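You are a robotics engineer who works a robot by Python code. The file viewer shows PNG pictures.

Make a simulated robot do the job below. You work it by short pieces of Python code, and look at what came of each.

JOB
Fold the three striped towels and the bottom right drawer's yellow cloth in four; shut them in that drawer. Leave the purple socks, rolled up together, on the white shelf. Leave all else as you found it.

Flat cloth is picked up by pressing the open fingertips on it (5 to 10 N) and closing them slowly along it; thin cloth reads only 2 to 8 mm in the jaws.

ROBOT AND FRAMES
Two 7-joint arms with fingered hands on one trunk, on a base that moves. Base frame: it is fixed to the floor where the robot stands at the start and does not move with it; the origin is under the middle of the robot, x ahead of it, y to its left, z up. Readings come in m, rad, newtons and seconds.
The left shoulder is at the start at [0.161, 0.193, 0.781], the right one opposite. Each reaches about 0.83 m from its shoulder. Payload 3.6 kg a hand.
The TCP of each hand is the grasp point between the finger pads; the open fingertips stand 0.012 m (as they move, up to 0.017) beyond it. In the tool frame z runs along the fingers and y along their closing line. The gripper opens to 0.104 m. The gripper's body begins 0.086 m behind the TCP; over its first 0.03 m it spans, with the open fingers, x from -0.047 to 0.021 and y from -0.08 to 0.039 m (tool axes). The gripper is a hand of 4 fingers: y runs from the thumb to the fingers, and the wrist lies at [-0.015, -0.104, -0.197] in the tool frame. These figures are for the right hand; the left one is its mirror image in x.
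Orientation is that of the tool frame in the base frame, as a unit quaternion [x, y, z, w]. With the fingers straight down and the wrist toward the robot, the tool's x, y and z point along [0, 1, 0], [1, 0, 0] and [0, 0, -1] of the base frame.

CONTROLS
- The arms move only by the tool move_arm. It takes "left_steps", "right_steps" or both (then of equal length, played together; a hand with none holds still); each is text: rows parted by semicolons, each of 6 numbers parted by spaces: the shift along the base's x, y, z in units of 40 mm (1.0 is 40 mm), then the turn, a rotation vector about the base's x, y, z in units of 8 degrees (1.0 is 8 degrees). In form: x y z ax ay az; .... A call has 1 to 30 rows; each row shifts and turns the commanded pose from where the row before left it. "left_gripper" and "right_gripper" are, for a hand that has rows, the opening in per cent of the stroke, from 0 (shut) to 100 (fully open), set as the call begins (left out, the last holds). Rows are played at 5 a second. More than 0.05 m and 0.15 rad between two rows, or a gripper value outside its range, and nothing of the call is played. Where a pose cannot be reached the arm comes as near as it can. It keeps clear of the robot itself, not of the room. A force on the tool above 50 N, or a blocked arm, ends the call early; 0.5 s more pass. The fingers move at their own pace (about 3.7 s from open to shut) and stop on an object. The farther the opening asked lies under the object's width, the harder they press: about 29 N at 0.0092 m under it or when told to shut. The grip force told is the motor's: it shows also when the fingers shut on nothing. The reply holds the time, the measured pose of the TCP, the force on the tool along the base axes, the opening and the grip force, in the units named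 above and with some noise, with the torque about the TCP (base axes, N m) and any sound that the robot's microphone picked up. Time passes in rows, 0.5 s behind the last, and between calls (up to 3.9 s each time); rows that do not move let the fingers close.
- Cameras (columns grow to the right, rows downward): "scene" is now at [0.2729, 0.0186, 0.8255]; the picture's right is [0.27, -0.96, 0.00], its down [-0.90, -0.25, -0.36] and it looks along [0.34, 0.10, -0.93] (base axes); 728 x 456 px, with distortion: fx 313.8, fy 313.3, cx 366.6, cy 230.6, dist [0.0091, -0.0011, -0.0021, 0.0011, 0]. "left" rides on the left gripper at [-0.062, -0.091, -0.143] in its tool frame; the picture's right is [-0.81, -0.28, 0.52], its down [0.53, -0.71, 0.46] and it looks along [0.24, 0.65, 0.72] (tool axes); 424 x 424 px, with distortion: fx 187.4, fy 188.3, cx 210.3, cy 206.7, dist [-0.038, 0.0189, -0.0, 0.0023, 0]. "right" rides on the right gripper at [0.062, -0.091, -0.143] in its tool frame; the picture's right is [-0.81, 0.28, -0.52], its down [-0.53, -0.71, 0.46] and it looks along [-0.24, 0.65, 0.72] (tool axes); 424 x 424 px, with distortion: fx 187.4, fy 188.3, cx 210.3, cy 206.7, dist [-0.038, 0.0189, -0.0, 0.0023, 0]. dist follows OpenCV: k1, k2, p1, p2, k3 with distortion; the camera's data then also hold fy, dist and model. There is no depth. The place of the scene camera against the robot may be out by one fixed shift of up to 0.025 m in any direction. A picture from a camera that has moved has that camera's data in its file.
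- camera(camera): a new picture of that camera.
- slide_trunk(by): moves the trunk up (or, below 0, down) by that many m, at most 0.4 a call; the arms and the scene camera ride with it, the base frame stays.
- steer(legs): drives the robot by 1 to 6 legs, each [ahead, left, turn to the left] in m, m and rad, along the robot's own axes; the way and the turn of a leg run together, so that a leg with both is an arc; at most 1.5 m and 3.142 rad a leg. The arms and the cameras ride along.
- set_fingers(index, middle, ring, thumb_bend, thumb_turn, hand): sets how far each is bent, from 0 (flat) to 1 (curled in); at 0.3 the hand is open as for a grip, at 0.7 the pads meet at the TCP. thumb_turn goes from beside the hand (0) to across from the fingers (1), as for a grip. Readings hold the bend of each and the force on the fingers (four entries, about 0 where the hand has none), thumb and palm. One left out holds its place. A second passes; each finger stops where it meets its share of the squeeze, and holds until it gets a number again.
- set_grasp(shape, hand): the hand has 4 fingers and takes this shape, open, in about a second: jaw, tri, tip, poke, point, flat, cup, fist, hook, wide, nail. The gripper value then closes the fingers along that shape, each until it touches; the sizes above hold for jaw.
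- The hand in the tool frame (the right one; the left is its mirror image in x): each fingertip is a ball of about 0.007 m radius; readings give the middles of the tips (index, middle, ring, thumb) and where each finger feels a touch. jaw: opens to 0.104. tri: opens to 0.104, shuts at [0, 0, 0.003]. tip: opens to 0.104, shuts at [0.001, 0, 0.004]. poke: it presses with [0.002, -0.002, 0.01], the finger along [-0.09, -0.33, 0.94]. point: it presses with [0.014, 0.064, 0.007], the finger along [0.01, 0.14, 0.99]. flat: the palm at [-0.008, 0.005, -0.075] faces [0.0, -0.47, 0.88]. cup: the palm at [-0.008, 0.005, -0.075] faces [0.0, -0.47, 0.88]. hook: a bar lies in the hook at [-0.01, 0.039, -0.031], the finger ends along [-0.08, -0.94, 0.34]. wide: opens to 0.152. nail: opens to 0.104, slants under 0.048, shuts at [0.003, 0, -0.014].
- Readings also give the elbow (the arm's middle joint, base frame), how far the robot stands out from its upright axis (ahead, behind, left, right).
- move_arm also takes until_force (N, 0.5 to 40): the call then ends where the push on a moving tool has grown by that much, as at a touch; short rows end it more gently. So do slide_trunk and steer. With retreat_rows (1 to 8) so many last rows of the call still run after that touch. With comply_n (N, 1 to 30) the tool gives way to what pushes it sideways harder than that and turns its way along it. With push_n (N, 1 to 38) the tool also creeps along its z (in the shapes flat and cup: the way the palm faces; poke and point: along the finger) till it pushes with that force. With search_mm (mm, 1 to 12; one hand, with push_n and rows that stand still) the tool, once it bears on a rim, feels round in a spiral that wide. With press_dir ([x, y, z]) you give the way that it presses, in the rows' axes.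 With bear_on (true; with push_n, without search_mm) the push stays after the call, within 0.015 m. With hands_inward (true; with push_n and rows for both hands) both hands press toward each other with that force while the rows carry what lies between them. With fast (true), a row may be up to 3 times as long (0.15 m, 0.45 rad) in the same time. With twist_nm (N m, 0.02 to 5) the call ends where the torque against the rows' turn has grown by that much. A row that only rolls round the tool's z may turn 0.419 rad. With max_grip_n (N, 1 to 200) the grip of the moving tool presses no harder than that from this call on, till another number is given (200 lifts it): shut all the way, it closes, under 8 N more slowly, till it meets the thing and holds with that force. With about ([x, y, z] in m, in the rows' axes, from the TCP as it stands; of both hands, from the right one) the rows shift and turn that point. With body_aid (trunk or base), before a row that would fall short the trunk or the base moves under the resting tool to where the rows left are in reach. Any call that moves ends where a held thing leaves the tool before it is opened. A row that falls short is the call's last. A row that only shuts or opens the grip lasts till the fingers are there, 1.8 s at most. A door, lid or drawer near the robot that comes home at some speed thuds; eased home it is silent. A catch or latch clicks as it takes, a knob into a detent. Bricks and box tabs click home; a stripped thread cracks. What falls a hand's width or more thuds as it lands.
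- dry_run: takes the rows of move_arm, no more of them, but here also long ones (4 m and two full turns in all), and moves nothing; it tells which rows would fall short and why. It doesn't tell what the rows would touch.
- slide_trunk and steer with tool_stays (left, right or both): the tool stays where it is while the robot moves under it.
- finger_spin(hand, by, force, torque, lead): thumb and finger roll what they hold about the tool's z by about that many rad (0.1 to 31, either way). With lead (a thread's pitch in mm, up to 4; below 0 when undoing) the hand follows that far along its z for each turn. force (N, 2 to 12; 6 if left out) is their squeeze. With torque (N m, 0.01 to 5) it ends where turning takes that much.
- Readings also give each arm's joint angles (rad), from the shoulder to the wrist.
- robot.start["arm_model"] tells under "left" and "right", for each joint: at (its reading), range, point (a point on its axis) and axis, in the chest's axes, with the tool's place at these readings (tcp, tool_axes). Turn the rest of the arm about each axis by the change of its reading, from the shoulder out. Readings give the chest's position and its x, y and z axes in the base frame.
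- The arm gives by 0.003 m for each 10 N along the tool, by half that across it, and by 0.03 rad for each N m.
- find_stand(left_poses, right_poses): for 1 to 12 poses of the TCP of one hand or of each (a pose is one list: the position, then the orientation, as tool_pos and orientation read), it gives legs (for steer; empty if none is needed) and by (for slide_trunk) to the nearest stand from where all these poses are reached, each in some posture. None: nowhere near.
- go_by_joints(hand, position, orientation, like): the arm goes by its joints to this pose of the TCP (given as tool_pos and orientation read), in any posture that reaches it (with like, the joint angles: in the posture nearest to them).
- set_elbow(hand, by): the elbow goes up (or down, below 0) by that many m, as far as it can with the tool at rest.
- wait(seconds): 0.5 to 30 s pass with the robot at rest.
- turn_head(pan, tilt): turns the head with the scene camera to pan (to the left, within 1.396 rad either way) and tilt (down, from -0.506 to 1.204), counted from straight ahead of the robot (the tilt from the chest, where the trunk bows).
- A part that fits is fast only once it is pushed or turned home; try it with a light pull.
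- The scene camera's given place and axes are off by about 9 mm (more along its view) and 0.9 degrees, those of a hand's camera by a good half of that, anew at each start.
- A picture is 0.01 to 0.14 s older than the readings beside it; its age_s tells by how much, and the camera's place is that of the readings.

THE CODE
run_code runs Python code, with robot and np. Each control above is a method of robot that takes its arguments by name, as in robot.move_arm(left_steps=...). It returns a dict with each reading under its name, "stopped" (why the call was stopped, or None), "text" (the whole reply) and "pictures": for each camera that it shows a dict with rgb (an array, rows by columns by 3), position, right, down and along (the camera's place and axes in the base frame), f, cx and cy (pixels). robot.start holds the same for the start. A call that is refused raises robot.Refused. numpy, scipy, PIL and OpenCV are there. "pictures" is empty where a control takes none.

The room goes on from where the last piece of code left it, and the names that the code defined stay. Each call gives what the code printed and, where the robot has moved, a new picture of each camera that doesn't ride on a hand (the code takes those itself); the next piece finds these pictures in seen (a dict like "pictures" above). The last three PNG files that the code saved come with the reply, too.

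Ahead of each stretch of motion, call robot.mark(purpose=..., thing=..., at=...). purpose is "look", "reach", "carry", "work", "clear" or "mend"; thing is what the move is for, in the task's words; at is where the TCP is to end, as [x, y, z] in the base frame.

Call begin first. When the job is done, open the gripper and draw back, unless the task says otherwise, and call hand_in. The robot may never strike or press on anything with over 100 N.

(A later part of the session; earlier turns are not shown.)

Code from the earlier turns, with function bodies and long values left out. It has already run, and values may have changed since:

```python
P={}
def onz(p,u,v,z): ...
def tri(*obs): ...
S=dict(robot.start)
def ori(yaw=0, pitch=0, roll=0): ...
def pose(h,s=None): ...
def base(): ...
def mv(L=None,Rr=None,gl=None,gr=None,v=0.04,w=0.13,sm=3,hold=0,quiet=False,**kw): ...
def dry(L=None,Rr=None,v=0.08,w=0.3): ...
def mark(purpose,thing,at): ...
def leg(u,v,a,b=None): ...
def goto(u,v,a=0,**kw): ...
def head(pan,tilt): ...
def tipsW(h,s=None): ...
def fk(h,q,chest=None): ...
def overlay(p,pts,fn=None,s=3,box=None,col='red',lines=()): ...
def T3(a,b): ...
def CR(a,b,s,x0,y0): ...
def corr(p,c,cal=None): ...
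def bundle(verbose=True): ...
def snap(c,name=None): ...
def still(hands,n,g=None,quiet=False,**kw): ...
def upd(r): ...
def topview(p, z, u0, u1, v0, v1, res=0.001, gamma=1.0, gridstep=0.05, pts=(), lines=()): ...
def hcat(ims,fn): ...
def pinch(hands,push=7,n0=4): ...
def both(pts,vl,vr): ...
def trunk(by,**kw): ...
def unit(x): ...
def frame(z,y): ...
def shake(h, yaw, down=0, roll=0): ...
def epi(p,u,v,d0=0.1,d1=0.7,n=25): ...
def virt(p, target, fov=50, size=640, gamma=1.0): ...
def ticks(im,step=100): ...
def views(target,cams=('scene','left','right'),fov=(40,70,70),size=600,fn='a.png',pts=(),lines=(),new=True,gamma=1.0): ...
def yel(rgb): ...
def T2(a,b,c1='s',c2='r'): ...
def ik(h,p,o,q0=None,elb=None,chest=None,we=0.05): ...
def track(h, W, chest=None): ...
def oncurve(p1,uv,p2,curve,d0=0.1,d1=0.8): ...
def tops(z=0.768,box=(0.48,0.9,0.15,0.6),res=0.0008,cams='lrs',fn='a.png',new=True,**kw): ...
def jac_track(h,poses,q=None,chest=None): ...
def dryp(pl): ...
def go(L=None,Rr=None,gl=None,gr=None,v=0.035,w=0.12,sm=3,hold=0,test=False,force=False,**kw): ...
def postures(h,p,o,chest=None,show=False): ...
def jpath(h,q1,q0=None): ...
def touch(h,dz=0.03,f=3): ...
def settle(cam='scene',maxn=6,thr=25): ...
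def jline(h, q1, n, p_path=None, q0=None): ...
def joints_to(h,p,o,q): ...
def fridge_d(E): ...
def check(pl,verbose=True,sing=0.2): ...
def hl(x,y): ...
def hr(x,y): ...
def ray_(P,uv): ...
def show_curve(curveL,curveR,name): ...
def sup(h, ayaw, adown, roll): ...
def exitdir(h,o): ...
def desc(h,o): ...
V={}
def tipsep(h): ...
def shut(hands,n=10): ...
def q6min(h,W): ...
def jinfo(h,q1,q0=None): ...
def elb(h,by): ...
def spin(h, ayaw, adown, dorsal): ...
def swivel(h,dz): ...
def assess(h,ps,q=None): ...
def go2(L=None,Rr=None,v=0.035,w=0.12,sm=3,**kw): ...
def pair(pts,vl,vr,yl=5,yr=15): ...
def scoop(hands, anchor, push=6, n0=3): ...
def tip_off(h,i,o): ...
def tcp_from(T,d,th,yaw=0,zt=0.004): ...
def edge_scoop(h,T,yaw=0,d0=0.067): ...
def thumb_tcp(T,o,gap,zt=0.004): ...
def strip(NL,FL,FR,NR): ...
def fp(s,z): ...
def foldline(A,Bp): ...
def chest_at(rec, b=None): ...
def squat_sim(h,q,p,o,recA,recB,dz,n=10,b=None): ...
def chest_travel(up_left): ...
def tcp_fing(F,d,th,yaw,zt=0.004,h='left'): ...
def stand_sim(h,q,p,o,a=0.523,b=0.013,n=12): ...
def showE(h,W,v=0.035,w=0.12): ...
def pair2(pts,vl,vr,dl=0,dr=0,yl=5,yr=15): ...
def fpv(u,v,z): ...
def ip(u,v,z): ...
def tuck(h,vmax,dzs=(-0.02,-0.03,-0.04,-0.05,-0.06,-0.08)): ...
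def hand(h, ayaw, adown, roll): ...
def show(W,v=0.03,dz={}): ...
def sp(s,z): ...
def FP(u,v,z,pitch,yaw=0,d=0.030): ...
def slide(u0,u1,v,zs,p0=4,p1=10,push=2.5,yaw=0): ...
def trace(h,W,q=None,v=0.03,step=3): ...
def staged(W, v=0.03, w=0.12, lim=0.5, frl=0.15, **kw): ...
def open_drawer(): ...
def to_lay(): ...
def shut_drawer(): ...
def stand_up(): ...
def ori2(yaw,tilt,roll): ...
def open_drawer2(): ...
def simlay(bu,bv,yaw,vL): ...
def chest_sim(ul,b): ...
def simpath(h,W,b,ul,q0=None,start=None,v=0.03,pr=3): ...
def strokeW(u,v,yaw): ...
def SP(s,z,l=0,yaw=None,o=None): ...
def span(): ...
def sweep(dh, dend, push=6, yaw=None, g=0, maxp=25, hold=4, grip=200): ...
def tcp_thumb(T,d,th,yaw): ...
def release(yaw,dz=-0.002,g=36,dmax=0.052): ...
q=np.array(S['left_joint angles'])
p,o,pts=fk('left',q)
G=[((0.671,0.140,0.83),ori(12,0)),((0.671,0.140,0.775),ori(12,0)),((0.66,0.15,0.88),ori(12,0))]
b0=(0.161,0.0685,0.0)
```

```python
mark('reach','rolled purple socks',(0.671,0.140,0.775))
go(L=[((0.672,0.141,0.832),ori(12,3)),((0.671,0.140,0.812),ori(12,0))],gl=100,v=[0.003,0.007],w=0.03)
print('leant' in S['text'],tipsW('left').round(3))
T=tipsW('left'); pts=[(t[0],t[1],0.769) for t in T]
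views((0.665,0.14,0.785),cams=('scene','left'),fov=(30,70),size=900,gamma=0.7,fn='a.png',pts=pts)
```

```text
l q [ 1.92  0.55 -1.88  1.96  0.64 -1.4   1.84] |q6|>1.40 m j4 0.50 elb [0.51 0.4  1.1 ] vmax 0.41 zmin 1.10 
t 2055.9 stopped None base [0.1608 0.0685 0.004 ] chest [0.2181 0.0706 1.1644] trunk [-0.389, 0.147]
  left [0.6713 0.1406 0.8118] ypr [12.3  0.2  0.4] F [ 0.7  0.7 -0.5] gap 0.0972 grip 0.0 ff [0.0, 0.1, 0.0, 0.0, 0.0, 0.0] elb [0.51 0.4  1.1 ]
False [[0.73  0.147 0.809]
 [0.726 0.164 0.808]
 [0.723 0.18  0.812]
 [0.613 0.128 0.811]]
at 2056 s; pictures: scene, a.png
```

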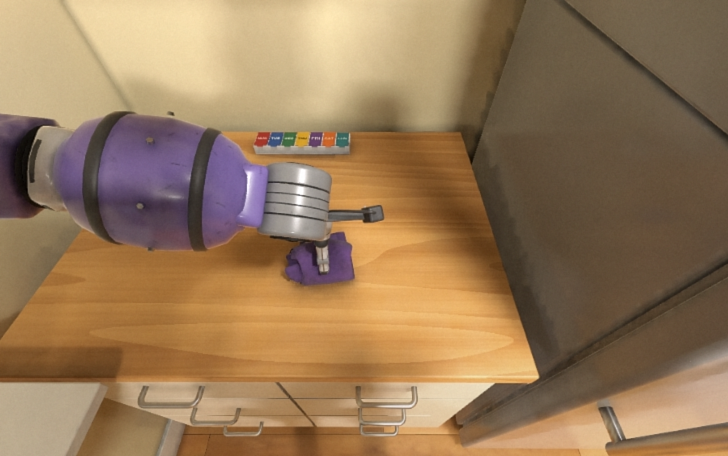

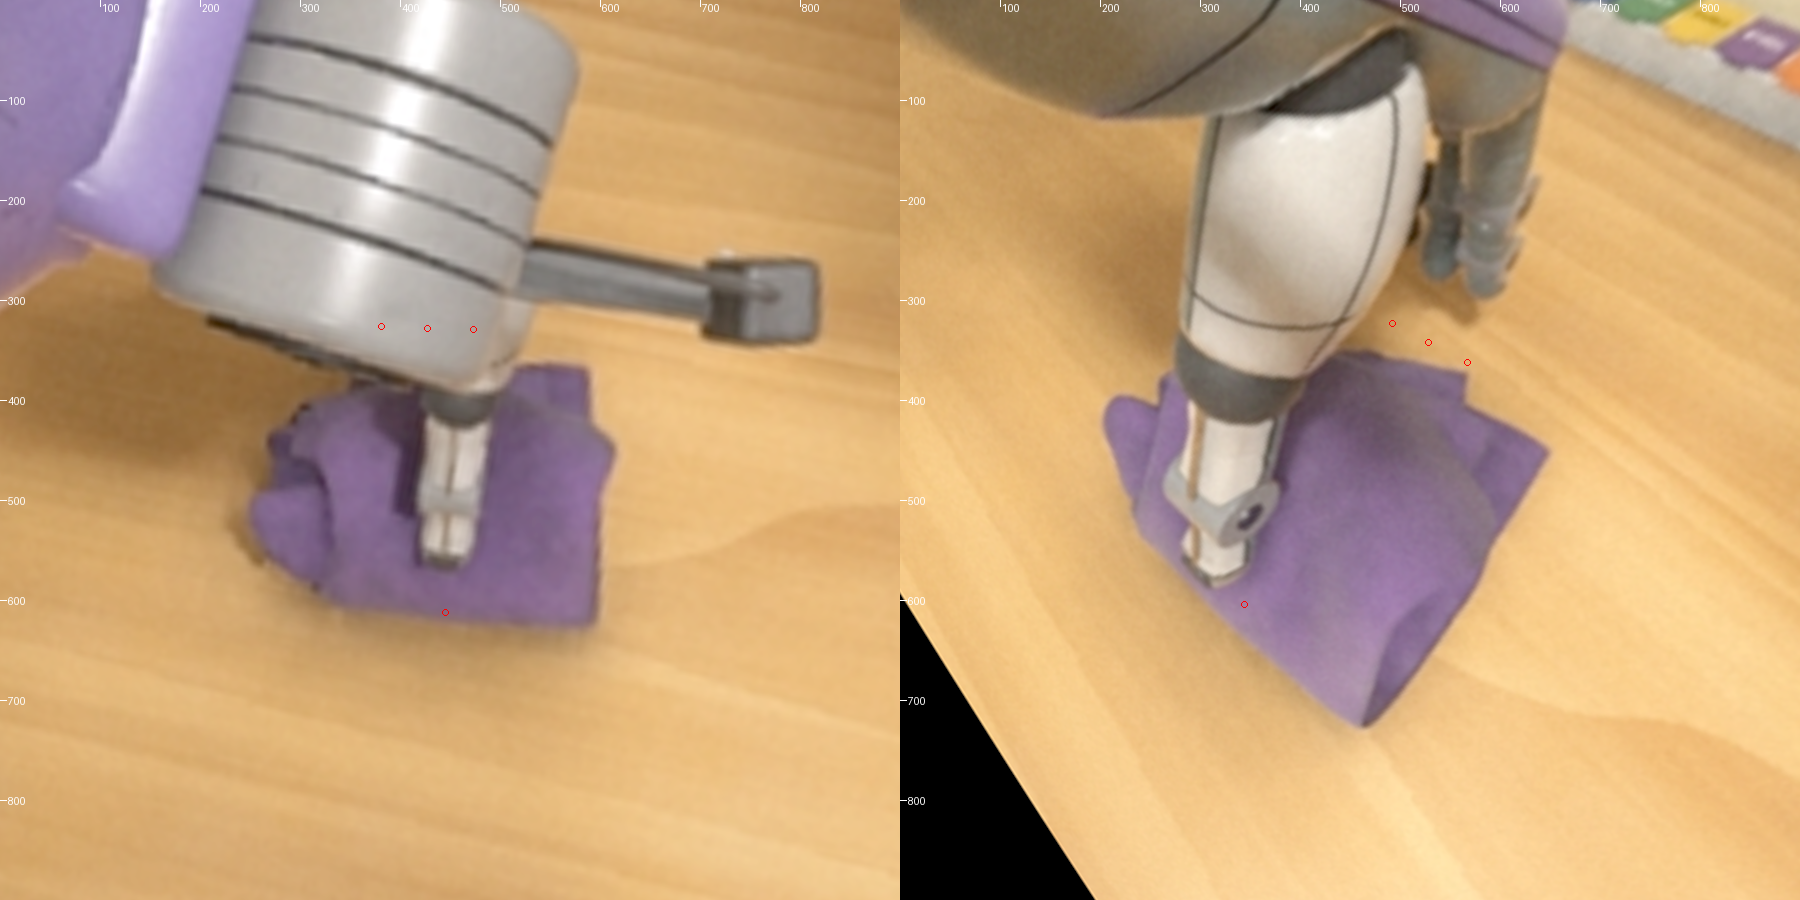

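```python
for a,b in [((585,367),(567,373)),((615,450),(650,452)),((597,622),(465,726)),((252,505),(208,405)),((335,605),(240,535))]:
    print(tri((V['s'],*a),(V['l'],*b)))
tops(0.78,(0.55,0.8,0.02,0.27),0.0004,cams='sl',fn='b.png',new=False)
views((0.645,0.14,0.785),cams=('scene','left'),fov=(18,48),size=1000,gamma=0.6,fn='a.png')
print(tipsW('left').round(3))
```

```text
(array([0.6483, 0.096 , 0.8686]), [0.0034, 0.0034])
(array([0.6608, 0.0851, 0.8314]), [0.0131, 0.0131])
(array([0.6161, 0.0797, 0.7788]), [0.0002, 0.0002])
(array([0.617 , 0.1912, 0.801 ]), [0.001, 0.001])
(array([0.6022, 0.1616, 0.7785]), [0.0002, 0.0002])
[[0.73  0.147 0.809]
 [0.726 0.164 0.808]
 [0.723 0.18  0.812]
 [0.613 0.128 0.811]]
at 2059 s; pictures: b.png, a.png
```

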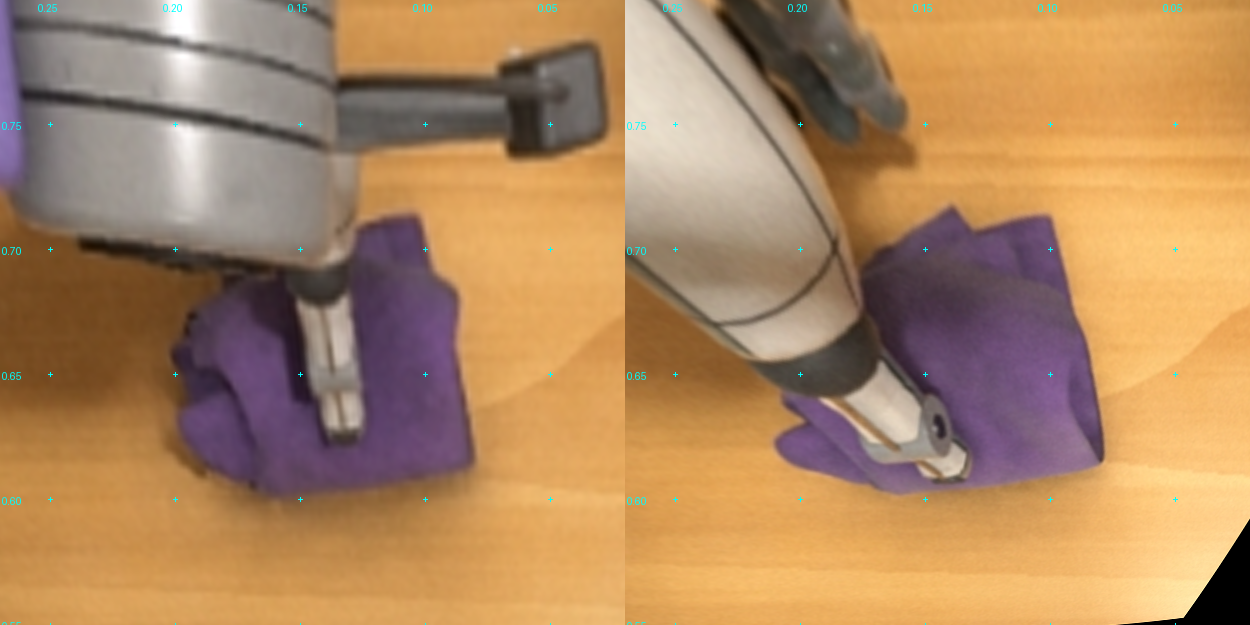

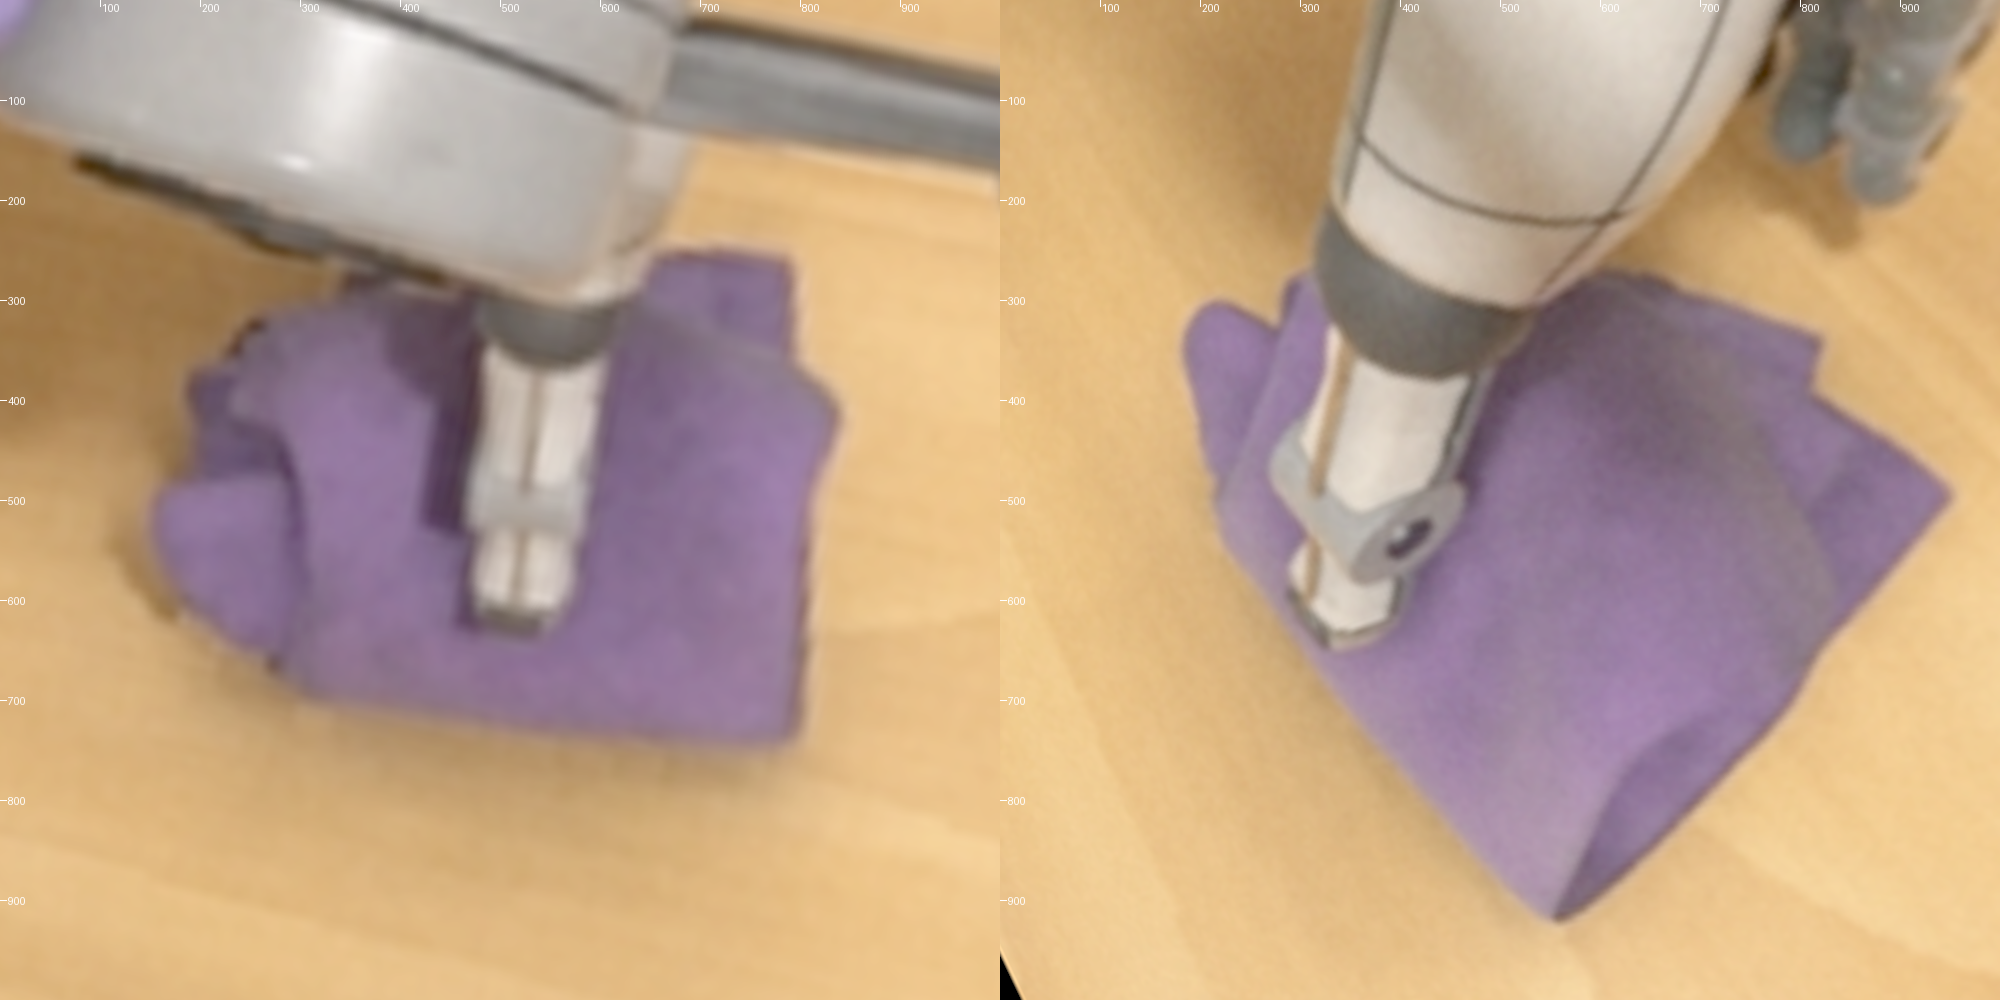

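```python
mark('reach','rolled purple socks',(0.637,0.137,0.784))
go(L=[((0.645,0.137,0.816),ori(12,5)),((0.638,0.137,0.803),ori(12,10))],gl=79,v=[0.007,0.006],w=0.05)
print('leant' in S['text'],tipsW('left').round(3))
T=tipsW('left'); pts=[(t[0],t[1],0.785) for t in T[:3]]+[(T[3][0],T[3][1],0.769)]
views((0.645,0.14,0.785),cams=('scene','left'),fov=(24,60),size=900,gamma=0.7,fn='a.png',pts=pts)
```

```text
l q [ 1.86  0.51 -1.98  2.11  0.37 -1.59  2.04] |q6|>1.41 m j4 0.40 elb [0.51 0.39 1.08] vmax 0.40 zmin 1.08 
t 2061.3 stopped None base [0.1608 0.0685 0.004 ] chest [0.2181 0.0705 1.1646] trunk [-0.389, 0.147]
  left [0.6372 0.1367 0.8028] ypr [12.1  9.5 -0.3] F [ 1.3  0.7 -0.5] gap 0.0874 grip 0.1 ff [0.0, 0.0, 0.0, 0.0, 0.0, 0.0] elb [0.51 0.39 1.08]
False [[0.684 0.141 0.805]
 [0.681 0.157 0.807]
 [0.677 0.173 0.811]
 [0.591 0.127 0.791]]
at 2061 s; pictures: scene, a.png
```

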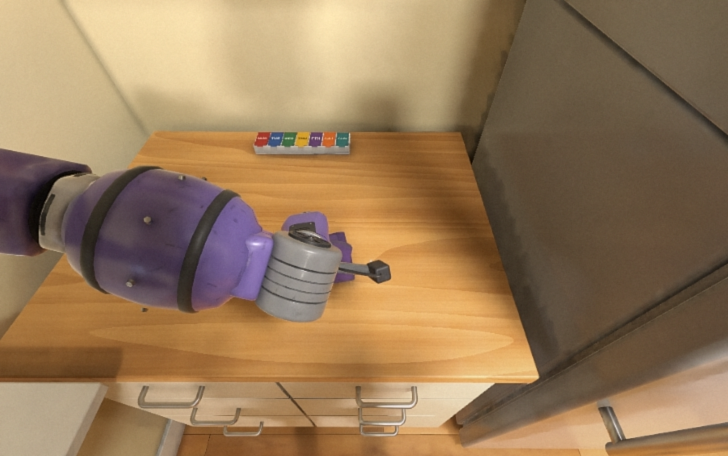

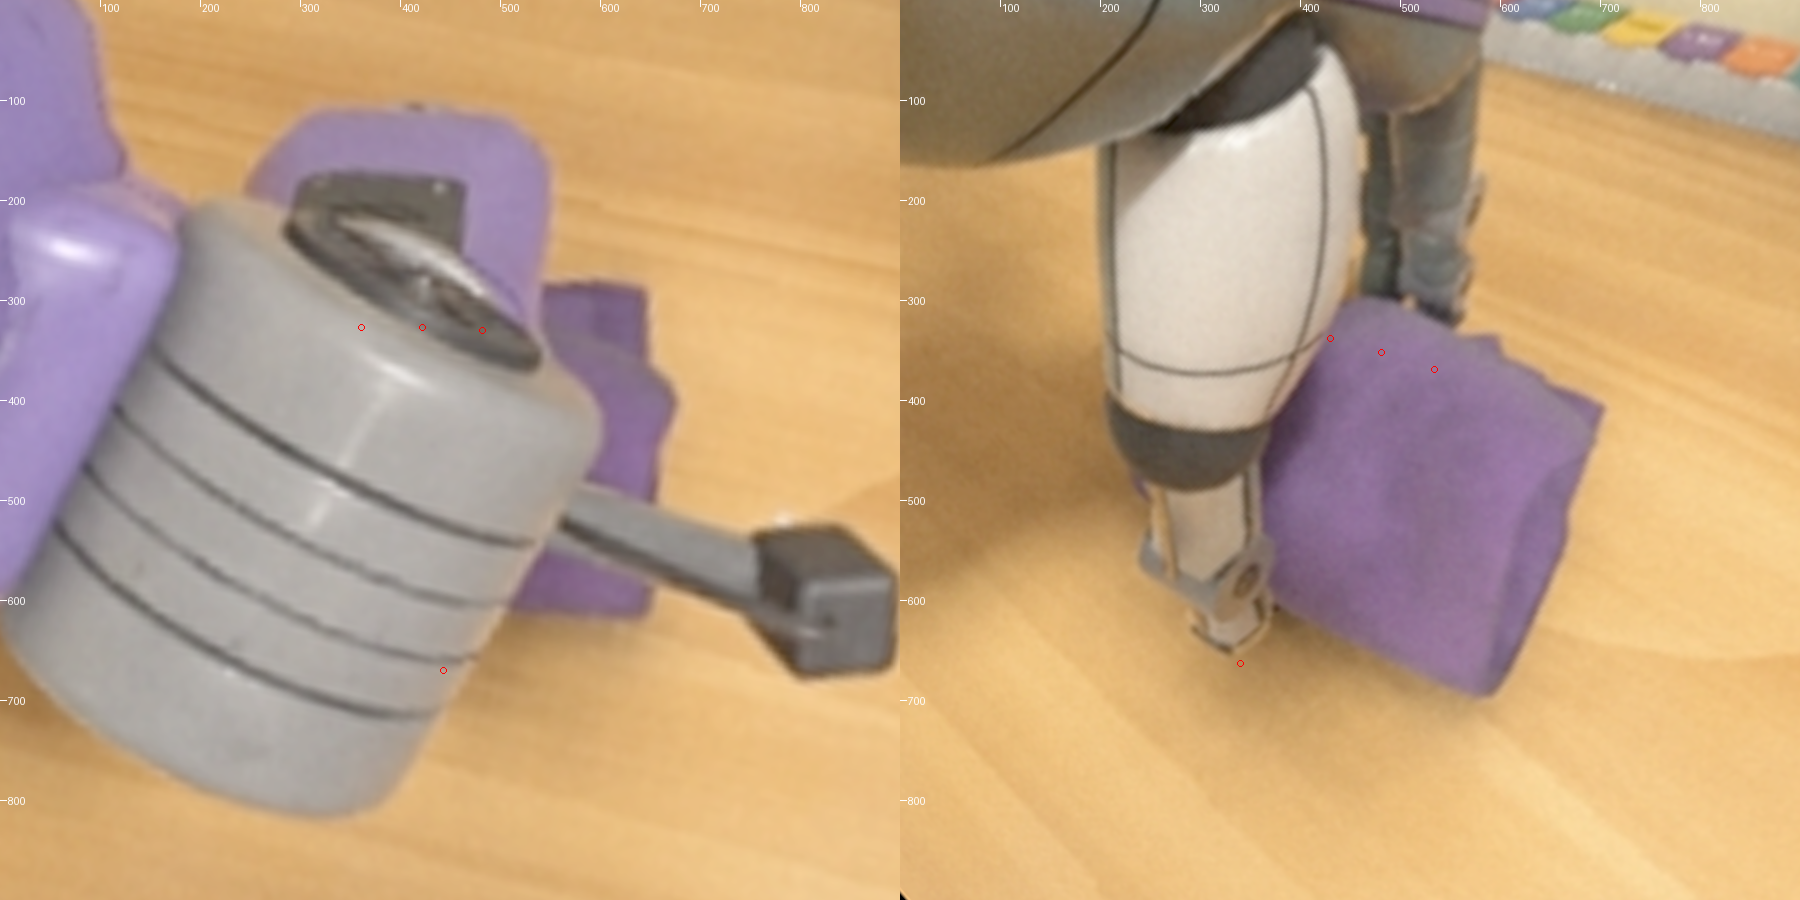

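```python
go(L=[((0.637,0.137,0.782),ori(12,12))],v=0.005,w=0.05,until_force=3)
print(tipsW('left').round(3), span())
views((0.645,0.14,0.785),cams=('scene','left'),fov=(24,60),size=700,gamma=0.7,fn='b.png')
sweep(0.019,0.034,push=4,maxp=30)
print('leant' in S['text'])
views((0.655,0.14,0.785),cams=('scene','left'),fov=(24,60),size=900,gamma=0.7,fn='a.png')
```

```text
l q [ 1.82  0.49 -2.02  2.07  0.28 -1.59  2.08] |q6|>1.58 m j4 0.41 elb [0.51 0.39 1.07] vmax 0.39 zmin 1.07 
t 2063.1 stopped None base [0.1608 0.0685 0.004 ] chest [0.2181 0.0704 1.1646] trunk [-0.389, 0.147]
  left [0.6371 0.1362 0.782 ] ypr [12.1 12.3  0.4] F [1.4 0.5 0.9] gap 0.0832 grip 0.1 ff [0.0, 0.0, 0.1, 0.1, 0.8, 0.1] elb [0.51 0.39 1.07]
[[0.684 0.14  0.788]
 [0.681 0.157 0.788]
 [0.677 0.173 0.793]
 [0.591 0.126 0.769]] 0.0962336869292661
t 2067.2 stopped None base [0.1608 0.0685 0.004 ] chest [0.2179 0.0704 1.1647] trunk [-0.389, 0.147]
  left [0.669  0.143  0.7842] ypr [11.7 29.7 -0.3] F [ 2.4 -0.1  5.6] gap 0.007 grip 19.7 ff [0.1, 0.1, 0.0, 0.1, 2.8, 0.0] elb [0.51 0.37 1.04]
  tipsep [0.0305 0.0312 0.0244] [[0.679, 0.139, 0.784], [0.676, 0.155, 0.784], [0.665, 0.17, 0.784], [0.652, 0.137, 0.769]]
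False
at 2068 s; pictures: scene, b.png, a.png
```

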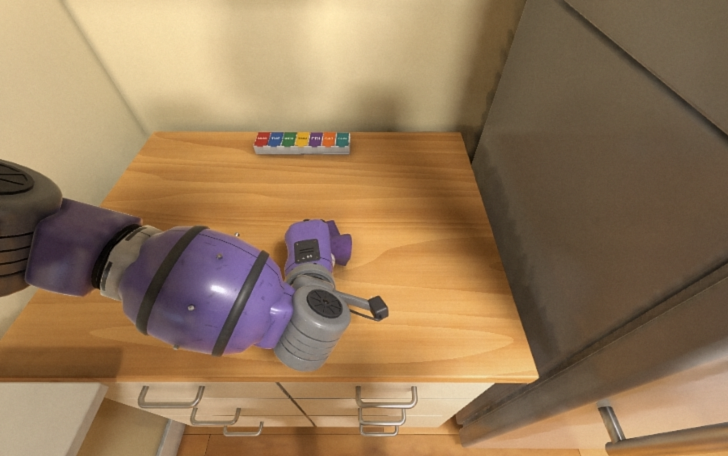

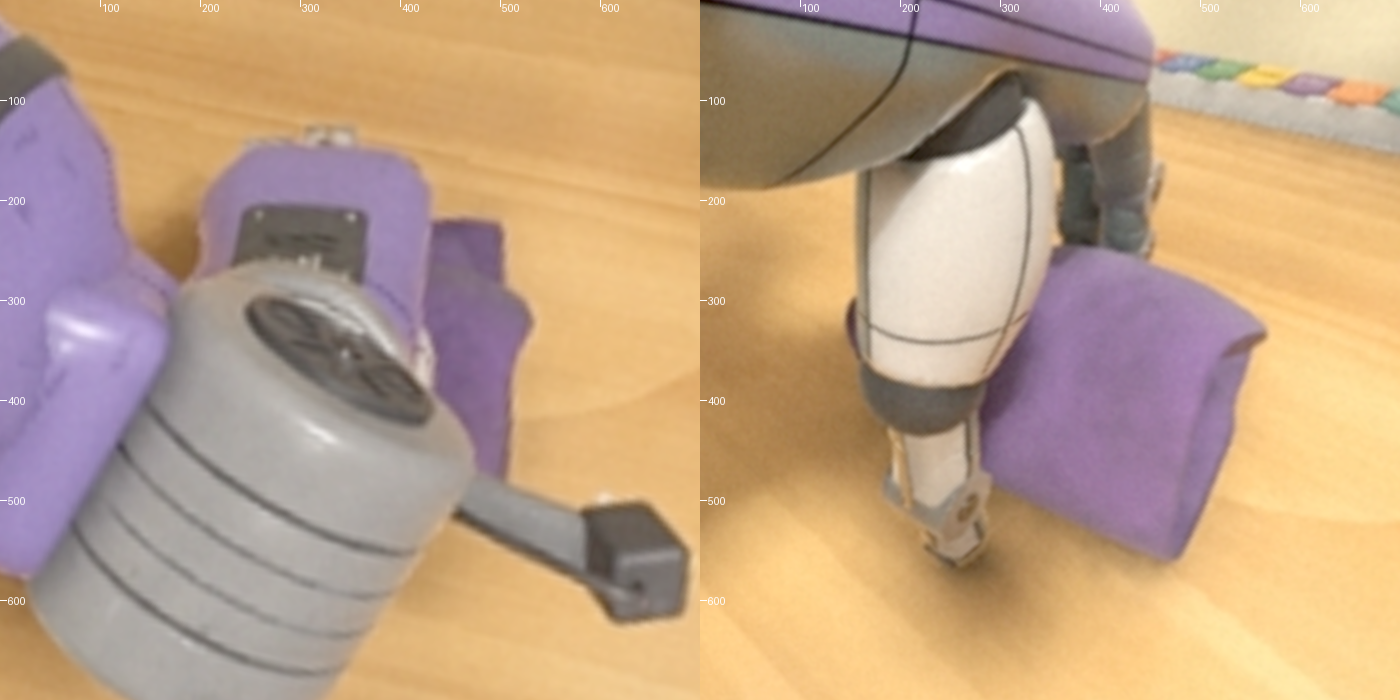

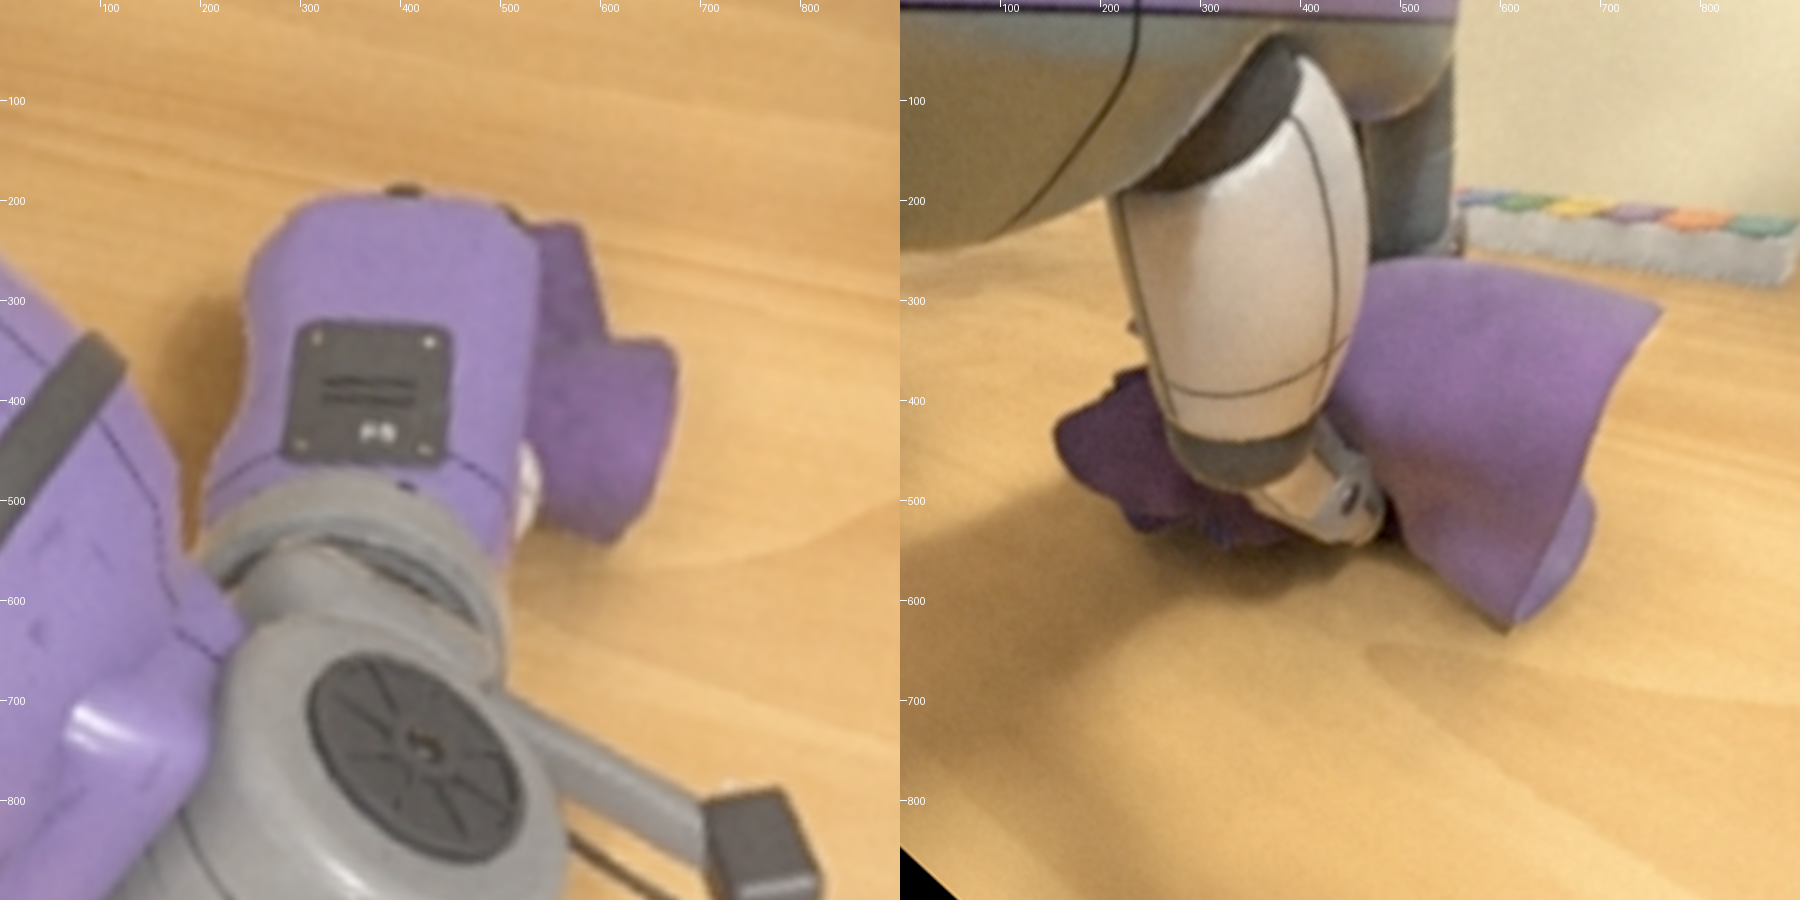

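```python
mark('carry','rolled purple socks to the white shelf',(0.30,0.50,0.84))
go(L=[((0.666,0.143,0.81),ori(12,18)),((0.66,0.15,0.86),ori(14,-2))],v=[0.012,0.02],w=0.1)
print('leant' in S['text'],tipsep('left'),tipsW('left').round(3))
views((0.66,0.15,0.84),cams=('scene','left'),fov=(30,70),size=900,gamma=0.7,fn='a.png')
```

```text
l q [ 1.98  0.61 -1.78  2.05  0.77 -1.49  1.8 ] |q6|>1.49 m j6 0.30 elb [0.51 0.42 1.12] vmax 0.42 zmin 1.05 
t 2070.2 stopped None base [0.1608 0.0685 0.004 ] chest [0.218  0.0704 1.165 ] trunk [-0.388, 0.148]
  left [0.6597 0.15   0.8581] ypr [14.2 -1.8  0.4] F [ 0.8  0.9 -1. ] gap 0.0 grip 29.5 ff [0.0, 0.0, 0.0, 0.0, 0.0, 0.0] elb [0.51 0.42 1.12]
False [0.0256 0.0256 0.0213] [[0.665 0.144 0.854]
 [0.66  0.163 0.852]
 [0.652 0.177 0.858]
 [0.638 0.146 0.855]]
at 2071 s; pictures: scene, a.png
```

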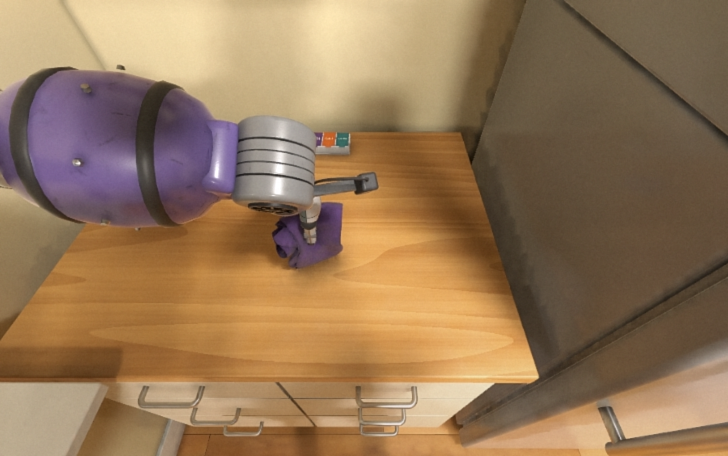

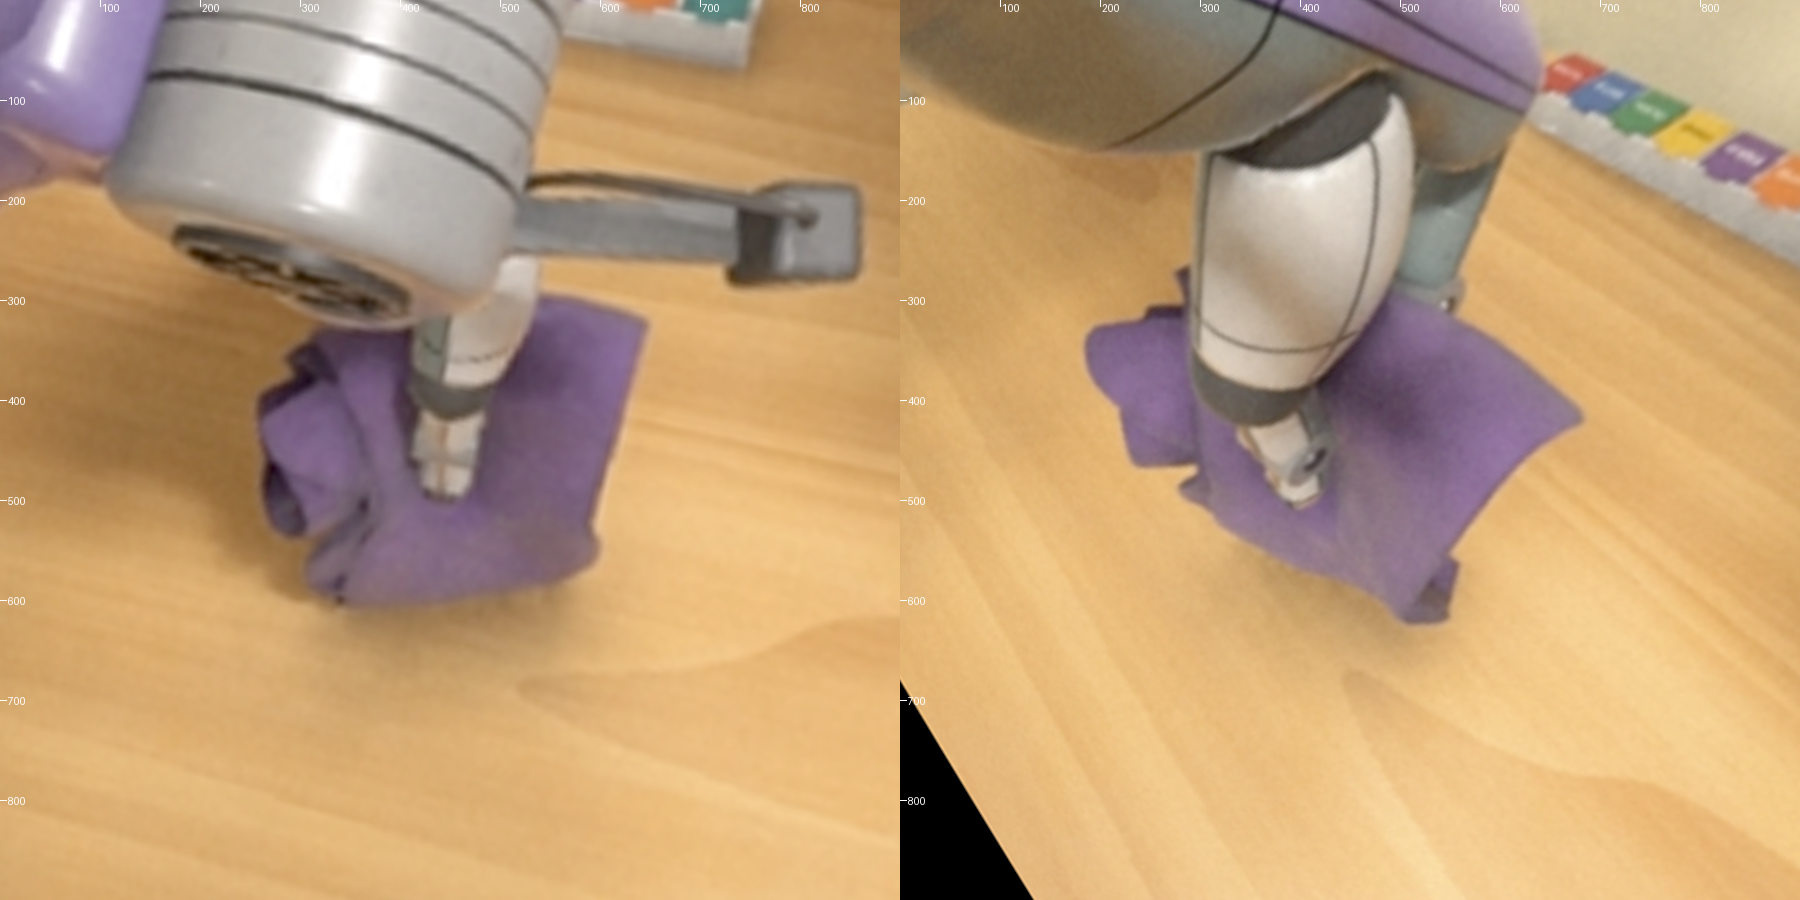

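```python
for a,b in [((648,322),(683,418)),((597,545),(548,618)),((597,545),(510,620)),((340,600),(280,490))]:
    print(tri((V['s'],*a),(V['l'],*b)))
for yaw,c in [(40,(0.65,0.47)),(30,(0.65,0.47)),(45,(0.66,0.48))]:
    q1=simpath('left',[((0.655,0.25,0.92),ori(22,-5)),((c[0],c[1],0.94),ori(yaw,-6))],b0,0.147)
    a=np.array([np.cos(np.radians(yaw)),np.sin(np.radians(yaw)),0]); C=np.array([0.29,0.49,0])
    for b1 in [(-0.13,0.02,0),(-0.16,0.02,0)]:
        W=[(C+a*0.04+[0,0,0.915],ori(yaw,-6)),(C+[0,0,0.87],ori(yaw,-10)),(C+a*0.05+[0,0,0.835],ori(yaw,-34)),(C+a*0.07+[0,0,0.88],ori(yaw,10))]
        print('   ',end=''); simpath('left',W,b1,0.147,q0=q1)
```

```text
(array([0.6769, 0.0968, 0.8946]), [0.0003, 0.0003])
(array([0.6535, 0.0996, 0.8171]), [0.0013, 0.0013])
(array([0.6366, 0.0993, 0.8417]), [0.0008, 0.0008])
(array([0.612 , 0.1731, 0.8271]), [0.0064, 0.0064])
left err 0.000 |q6| 1.38..1.50 m j4 0.37 q [ 2.16  1.38 -1.7   1.96  1.04 -1.38  1.34] elb [0.32 0.56 1.16] vmax 0.56 zmin 1.13 fr 0.39
   left err 0.000 |q6| 0.98..1.33 m j4 0.57 q [ 2.04  1.59 -1.86  1.92  0.59 -0.98  1.45] elb [-0.04  0.52  1.15] vmax 0.52 zmin 1.14 fr 0.65
   left err 0.000 |q6| 0.97..1.32 m j4 0.60 q [ 2.04  1.5  -1.86  1.82  0.62 -0.97  1.44] elb [-0.04  0.52  1.15] vmax 0.52 zmin 1.14 fr 0.66
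left err 0.000 |q6| 1.28..1.50 m j4 0.36 q [ 2.17  1.42 -1.7   1.96  1.08 -1.28  1.15] elb [0.31 0.56 1.16] vmax 0.56 zmin 1.13 fr 0.39
   left err 0.000 |q6| 0.82..1.23 m j4 0.58 q [ 2.04  1.62 -1.86  1.9   0.63 -0.82  1.28] elb [-0.04  0.52  1.15] vmax 0.52 zmin 1.14 fr 0.67
   left err 0.000 |q6| 0.82..1.22 m j4 0.61 q [ 2.03  1.52 -1.85  1.81  0.67 -0.82  1.27] elb [-0.05  0.52  1.15] vmax 0.52 zmin 1.14 fr 0.68
left err 0.000 |q6| 1.41..1.50 m j4 0.37 q [ 2.16  1.35 -1.7   1.9   1.04 -1.41  1.39] elb [0.33 0.56 1.16] vmax 0.56 zmin 1.13 fr 0.39
   left err 0.000 |q6| 1.05..1.36 m j4 0.58 q [ 2.04  1.58 -1.86  1.93  0.58 -1.06  1.52] elb [-0.03  0.52  1.15] vmax 0.52 zmin 1.14 fr 0.65
   left err 0.000 |q6| 1.04..1.35 m j4 0.65 q [ 2.04  1.49 -1.86  1.82  0.61 -1.05  1.51] elb [-0.03  0.52  1.15] vmax 0.52 zmin 1.14 fr 0.66
at 2071 s; pictures: none, as the robot has not moved
```

```python
head(0.85,0.8)
go(L=[((0.655,0.26,0.915),ori(24,-5)),((0.66,0.455,0.935),ori(42,-6))],v=0.035,w=0.1)
print('leant' in S['text'],tipsep('left'),S['text'][-300:])
views((0.66,0.455,0.91),cams=('scene','left'),fov=(30,70),size=700,gamma=0.7,fn='a.png')
```

```text
l q [ 2.15  1.32 -1.7   1.96  1.03 -1.42  1.43] |q6|>1.42 m j4 0.36 elb [0.34 0.56 1.16] vmax 0.56 zmin 1.12 
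t 2075.3 stopped None base [0.1608 0.0685 0.004 ] chest [0.2186 0.0705 1.1614] trunk [-0.388, 0.148]
  left [0.6598 0.4558 0.9352] ypr [41.6 -5.9 -0.3] F [ 0.3  0.6 -1.1] gap 0.0 grip 28.8 ff [0.0, 0.0, 0.1, 0.0, 0.0, 0.0] elb [0.34 0.56 1.16]
False [0.0231 0.0254 0.0222] ravel left (down, up): [-0.388, 0.148]
robot x, y, heading: [0.1499, 0.0898, 0.141]
stands out: [0.55, 0.26, 0.56, 0.47]
chest position: [0.2069, 0.0997, 1.1614]
chest axes: [[0.8632, 0.1192, -0.4906], [-0.1369, 0.9906, -0.0001], [0.486, 0.0672, 0.8714]]
head pan, tilt: [0.85, 0.801]
stops so far: 4
at 2076 s; pictures: scene, a.png
```

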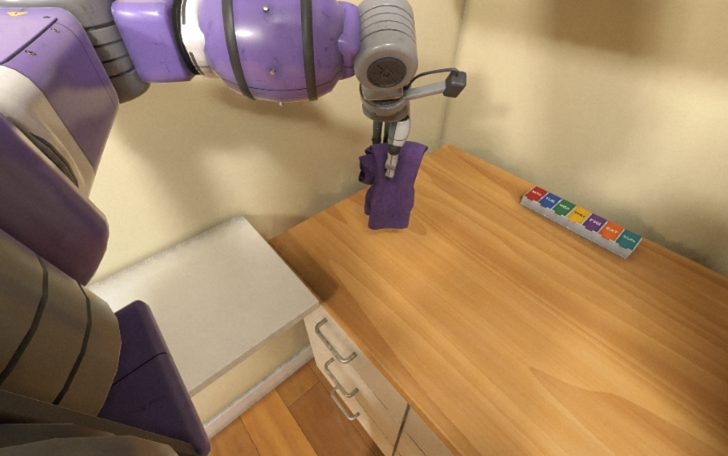

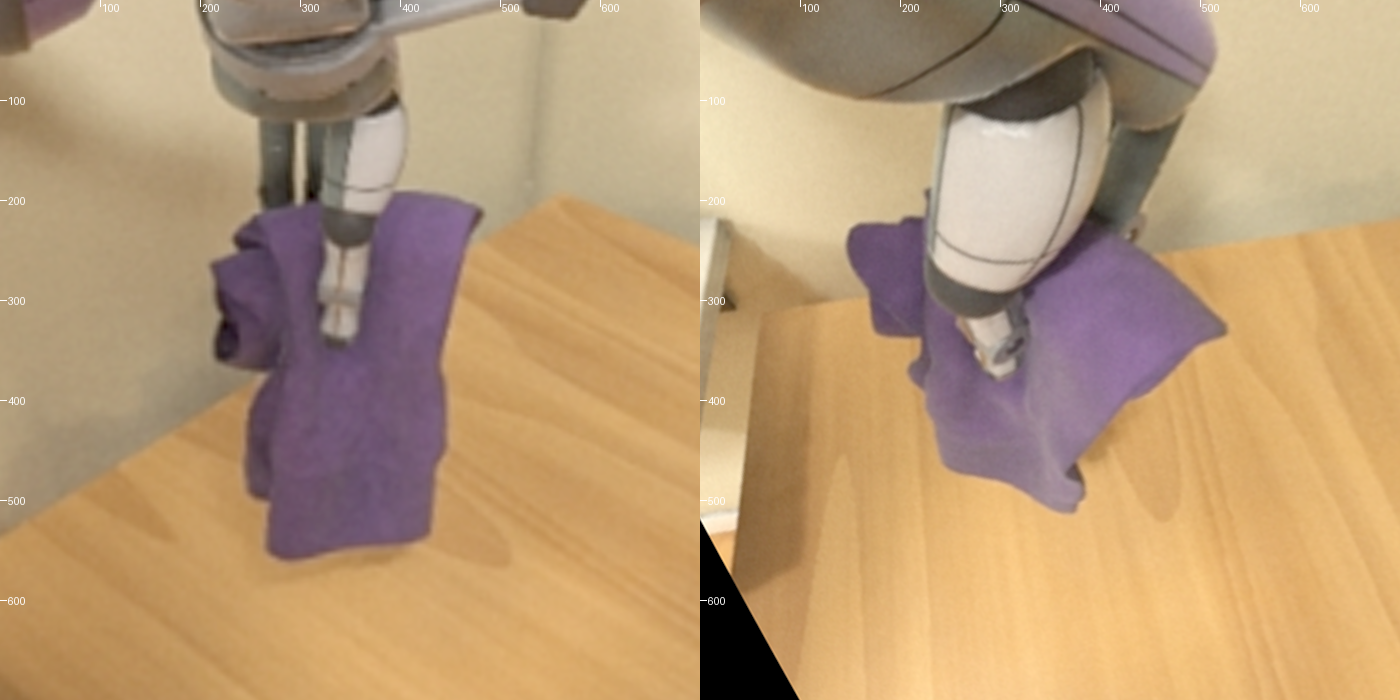

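```python
for a,b in [((430,535),(376,512)),((430,535),(385,495)),((270,556),(245,470)),((482,212),(526,330)),((215,265),(150,230))]:
    print(tri((V['s'],*a),(V['l'],*b)))
print(tipsW('left').round(3))
for xy in [(319,305),(243,216),(195,392)]: print(onz(P['s'],*xy,0.803))
print(leg(-0.15,0.007,0))
```

```text
(array([0.6643, 0.4084, 0.8264]), [0.0005, 0.0005])
(array([0.6726, 0.4169, 0.8153]), [0.0011, 0.0011])
(array([0.6014, 0.4428, 0.8336]), [0.004, 0.004])
(array([0.6955, 0.4142, 0.9795]), [0.001, 0.001])
(array([0.6027, 0.472 , 0.9721]), [0.0008, 0.0008])
[[0.665 0.451 0.931]
 [0.654 0.467 0.929]
 [0.642 0.477 0.936]
 [0.64  0.444 0.934]]
[0.446  0.3929 0.803 ]
[0.4495 0.6669 0.803 ]
[0.2487 0.3936 0.803 ]
[-0.3108824864958251, -0.060864822971011305, -0.003991653718445121]
at 2076 s; pictures: none, as the robot has not moved
```

```python
goto(-0.15,0.007,0)
print('leant' in S['text'],tipsep('left'))
views(pose('left')[0]-[0,0,0.05],cams=('scene','left'),fov=(40,80),size=800,gamma=0.9,fn='a.png')
snap('scene','s'); from PIL import Image; Image.fromarray(P['s']['rgb']).resize((1456,912)).save('b.png')
```

```text
t 2089.6 stopped None base [-0.1502  0.0122 -0.004 ] chest [-0.0971  0.0118  1.1615] trunk [-0.385, 0.151]
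  left [0.345  0.3958 0.935 ] ypr [41.9 -5.9 -0.3] F [ 0.1  0.6 -0.9] gap 0.0 grip 28.9 ff [0.0, 0.0, 0.1, 0.2, 0.1, 0.0] elb [0.02 0.5  1.16]
  right [-0.1351 -0.3484  0.5108] ypr [  4.8 -34.4  -0.1] F [ 0.5 -0.9 -2.6] gap 0.058 grip 0.1 ff [0.0, 0.1, 0.0, 0.1, 0.1, 0.0] elb [-0.25 -0.39  0.99]
False [0.0231 0.0267 0.0222]
at 2091 s; pictures: scene, a.png, b.png
```

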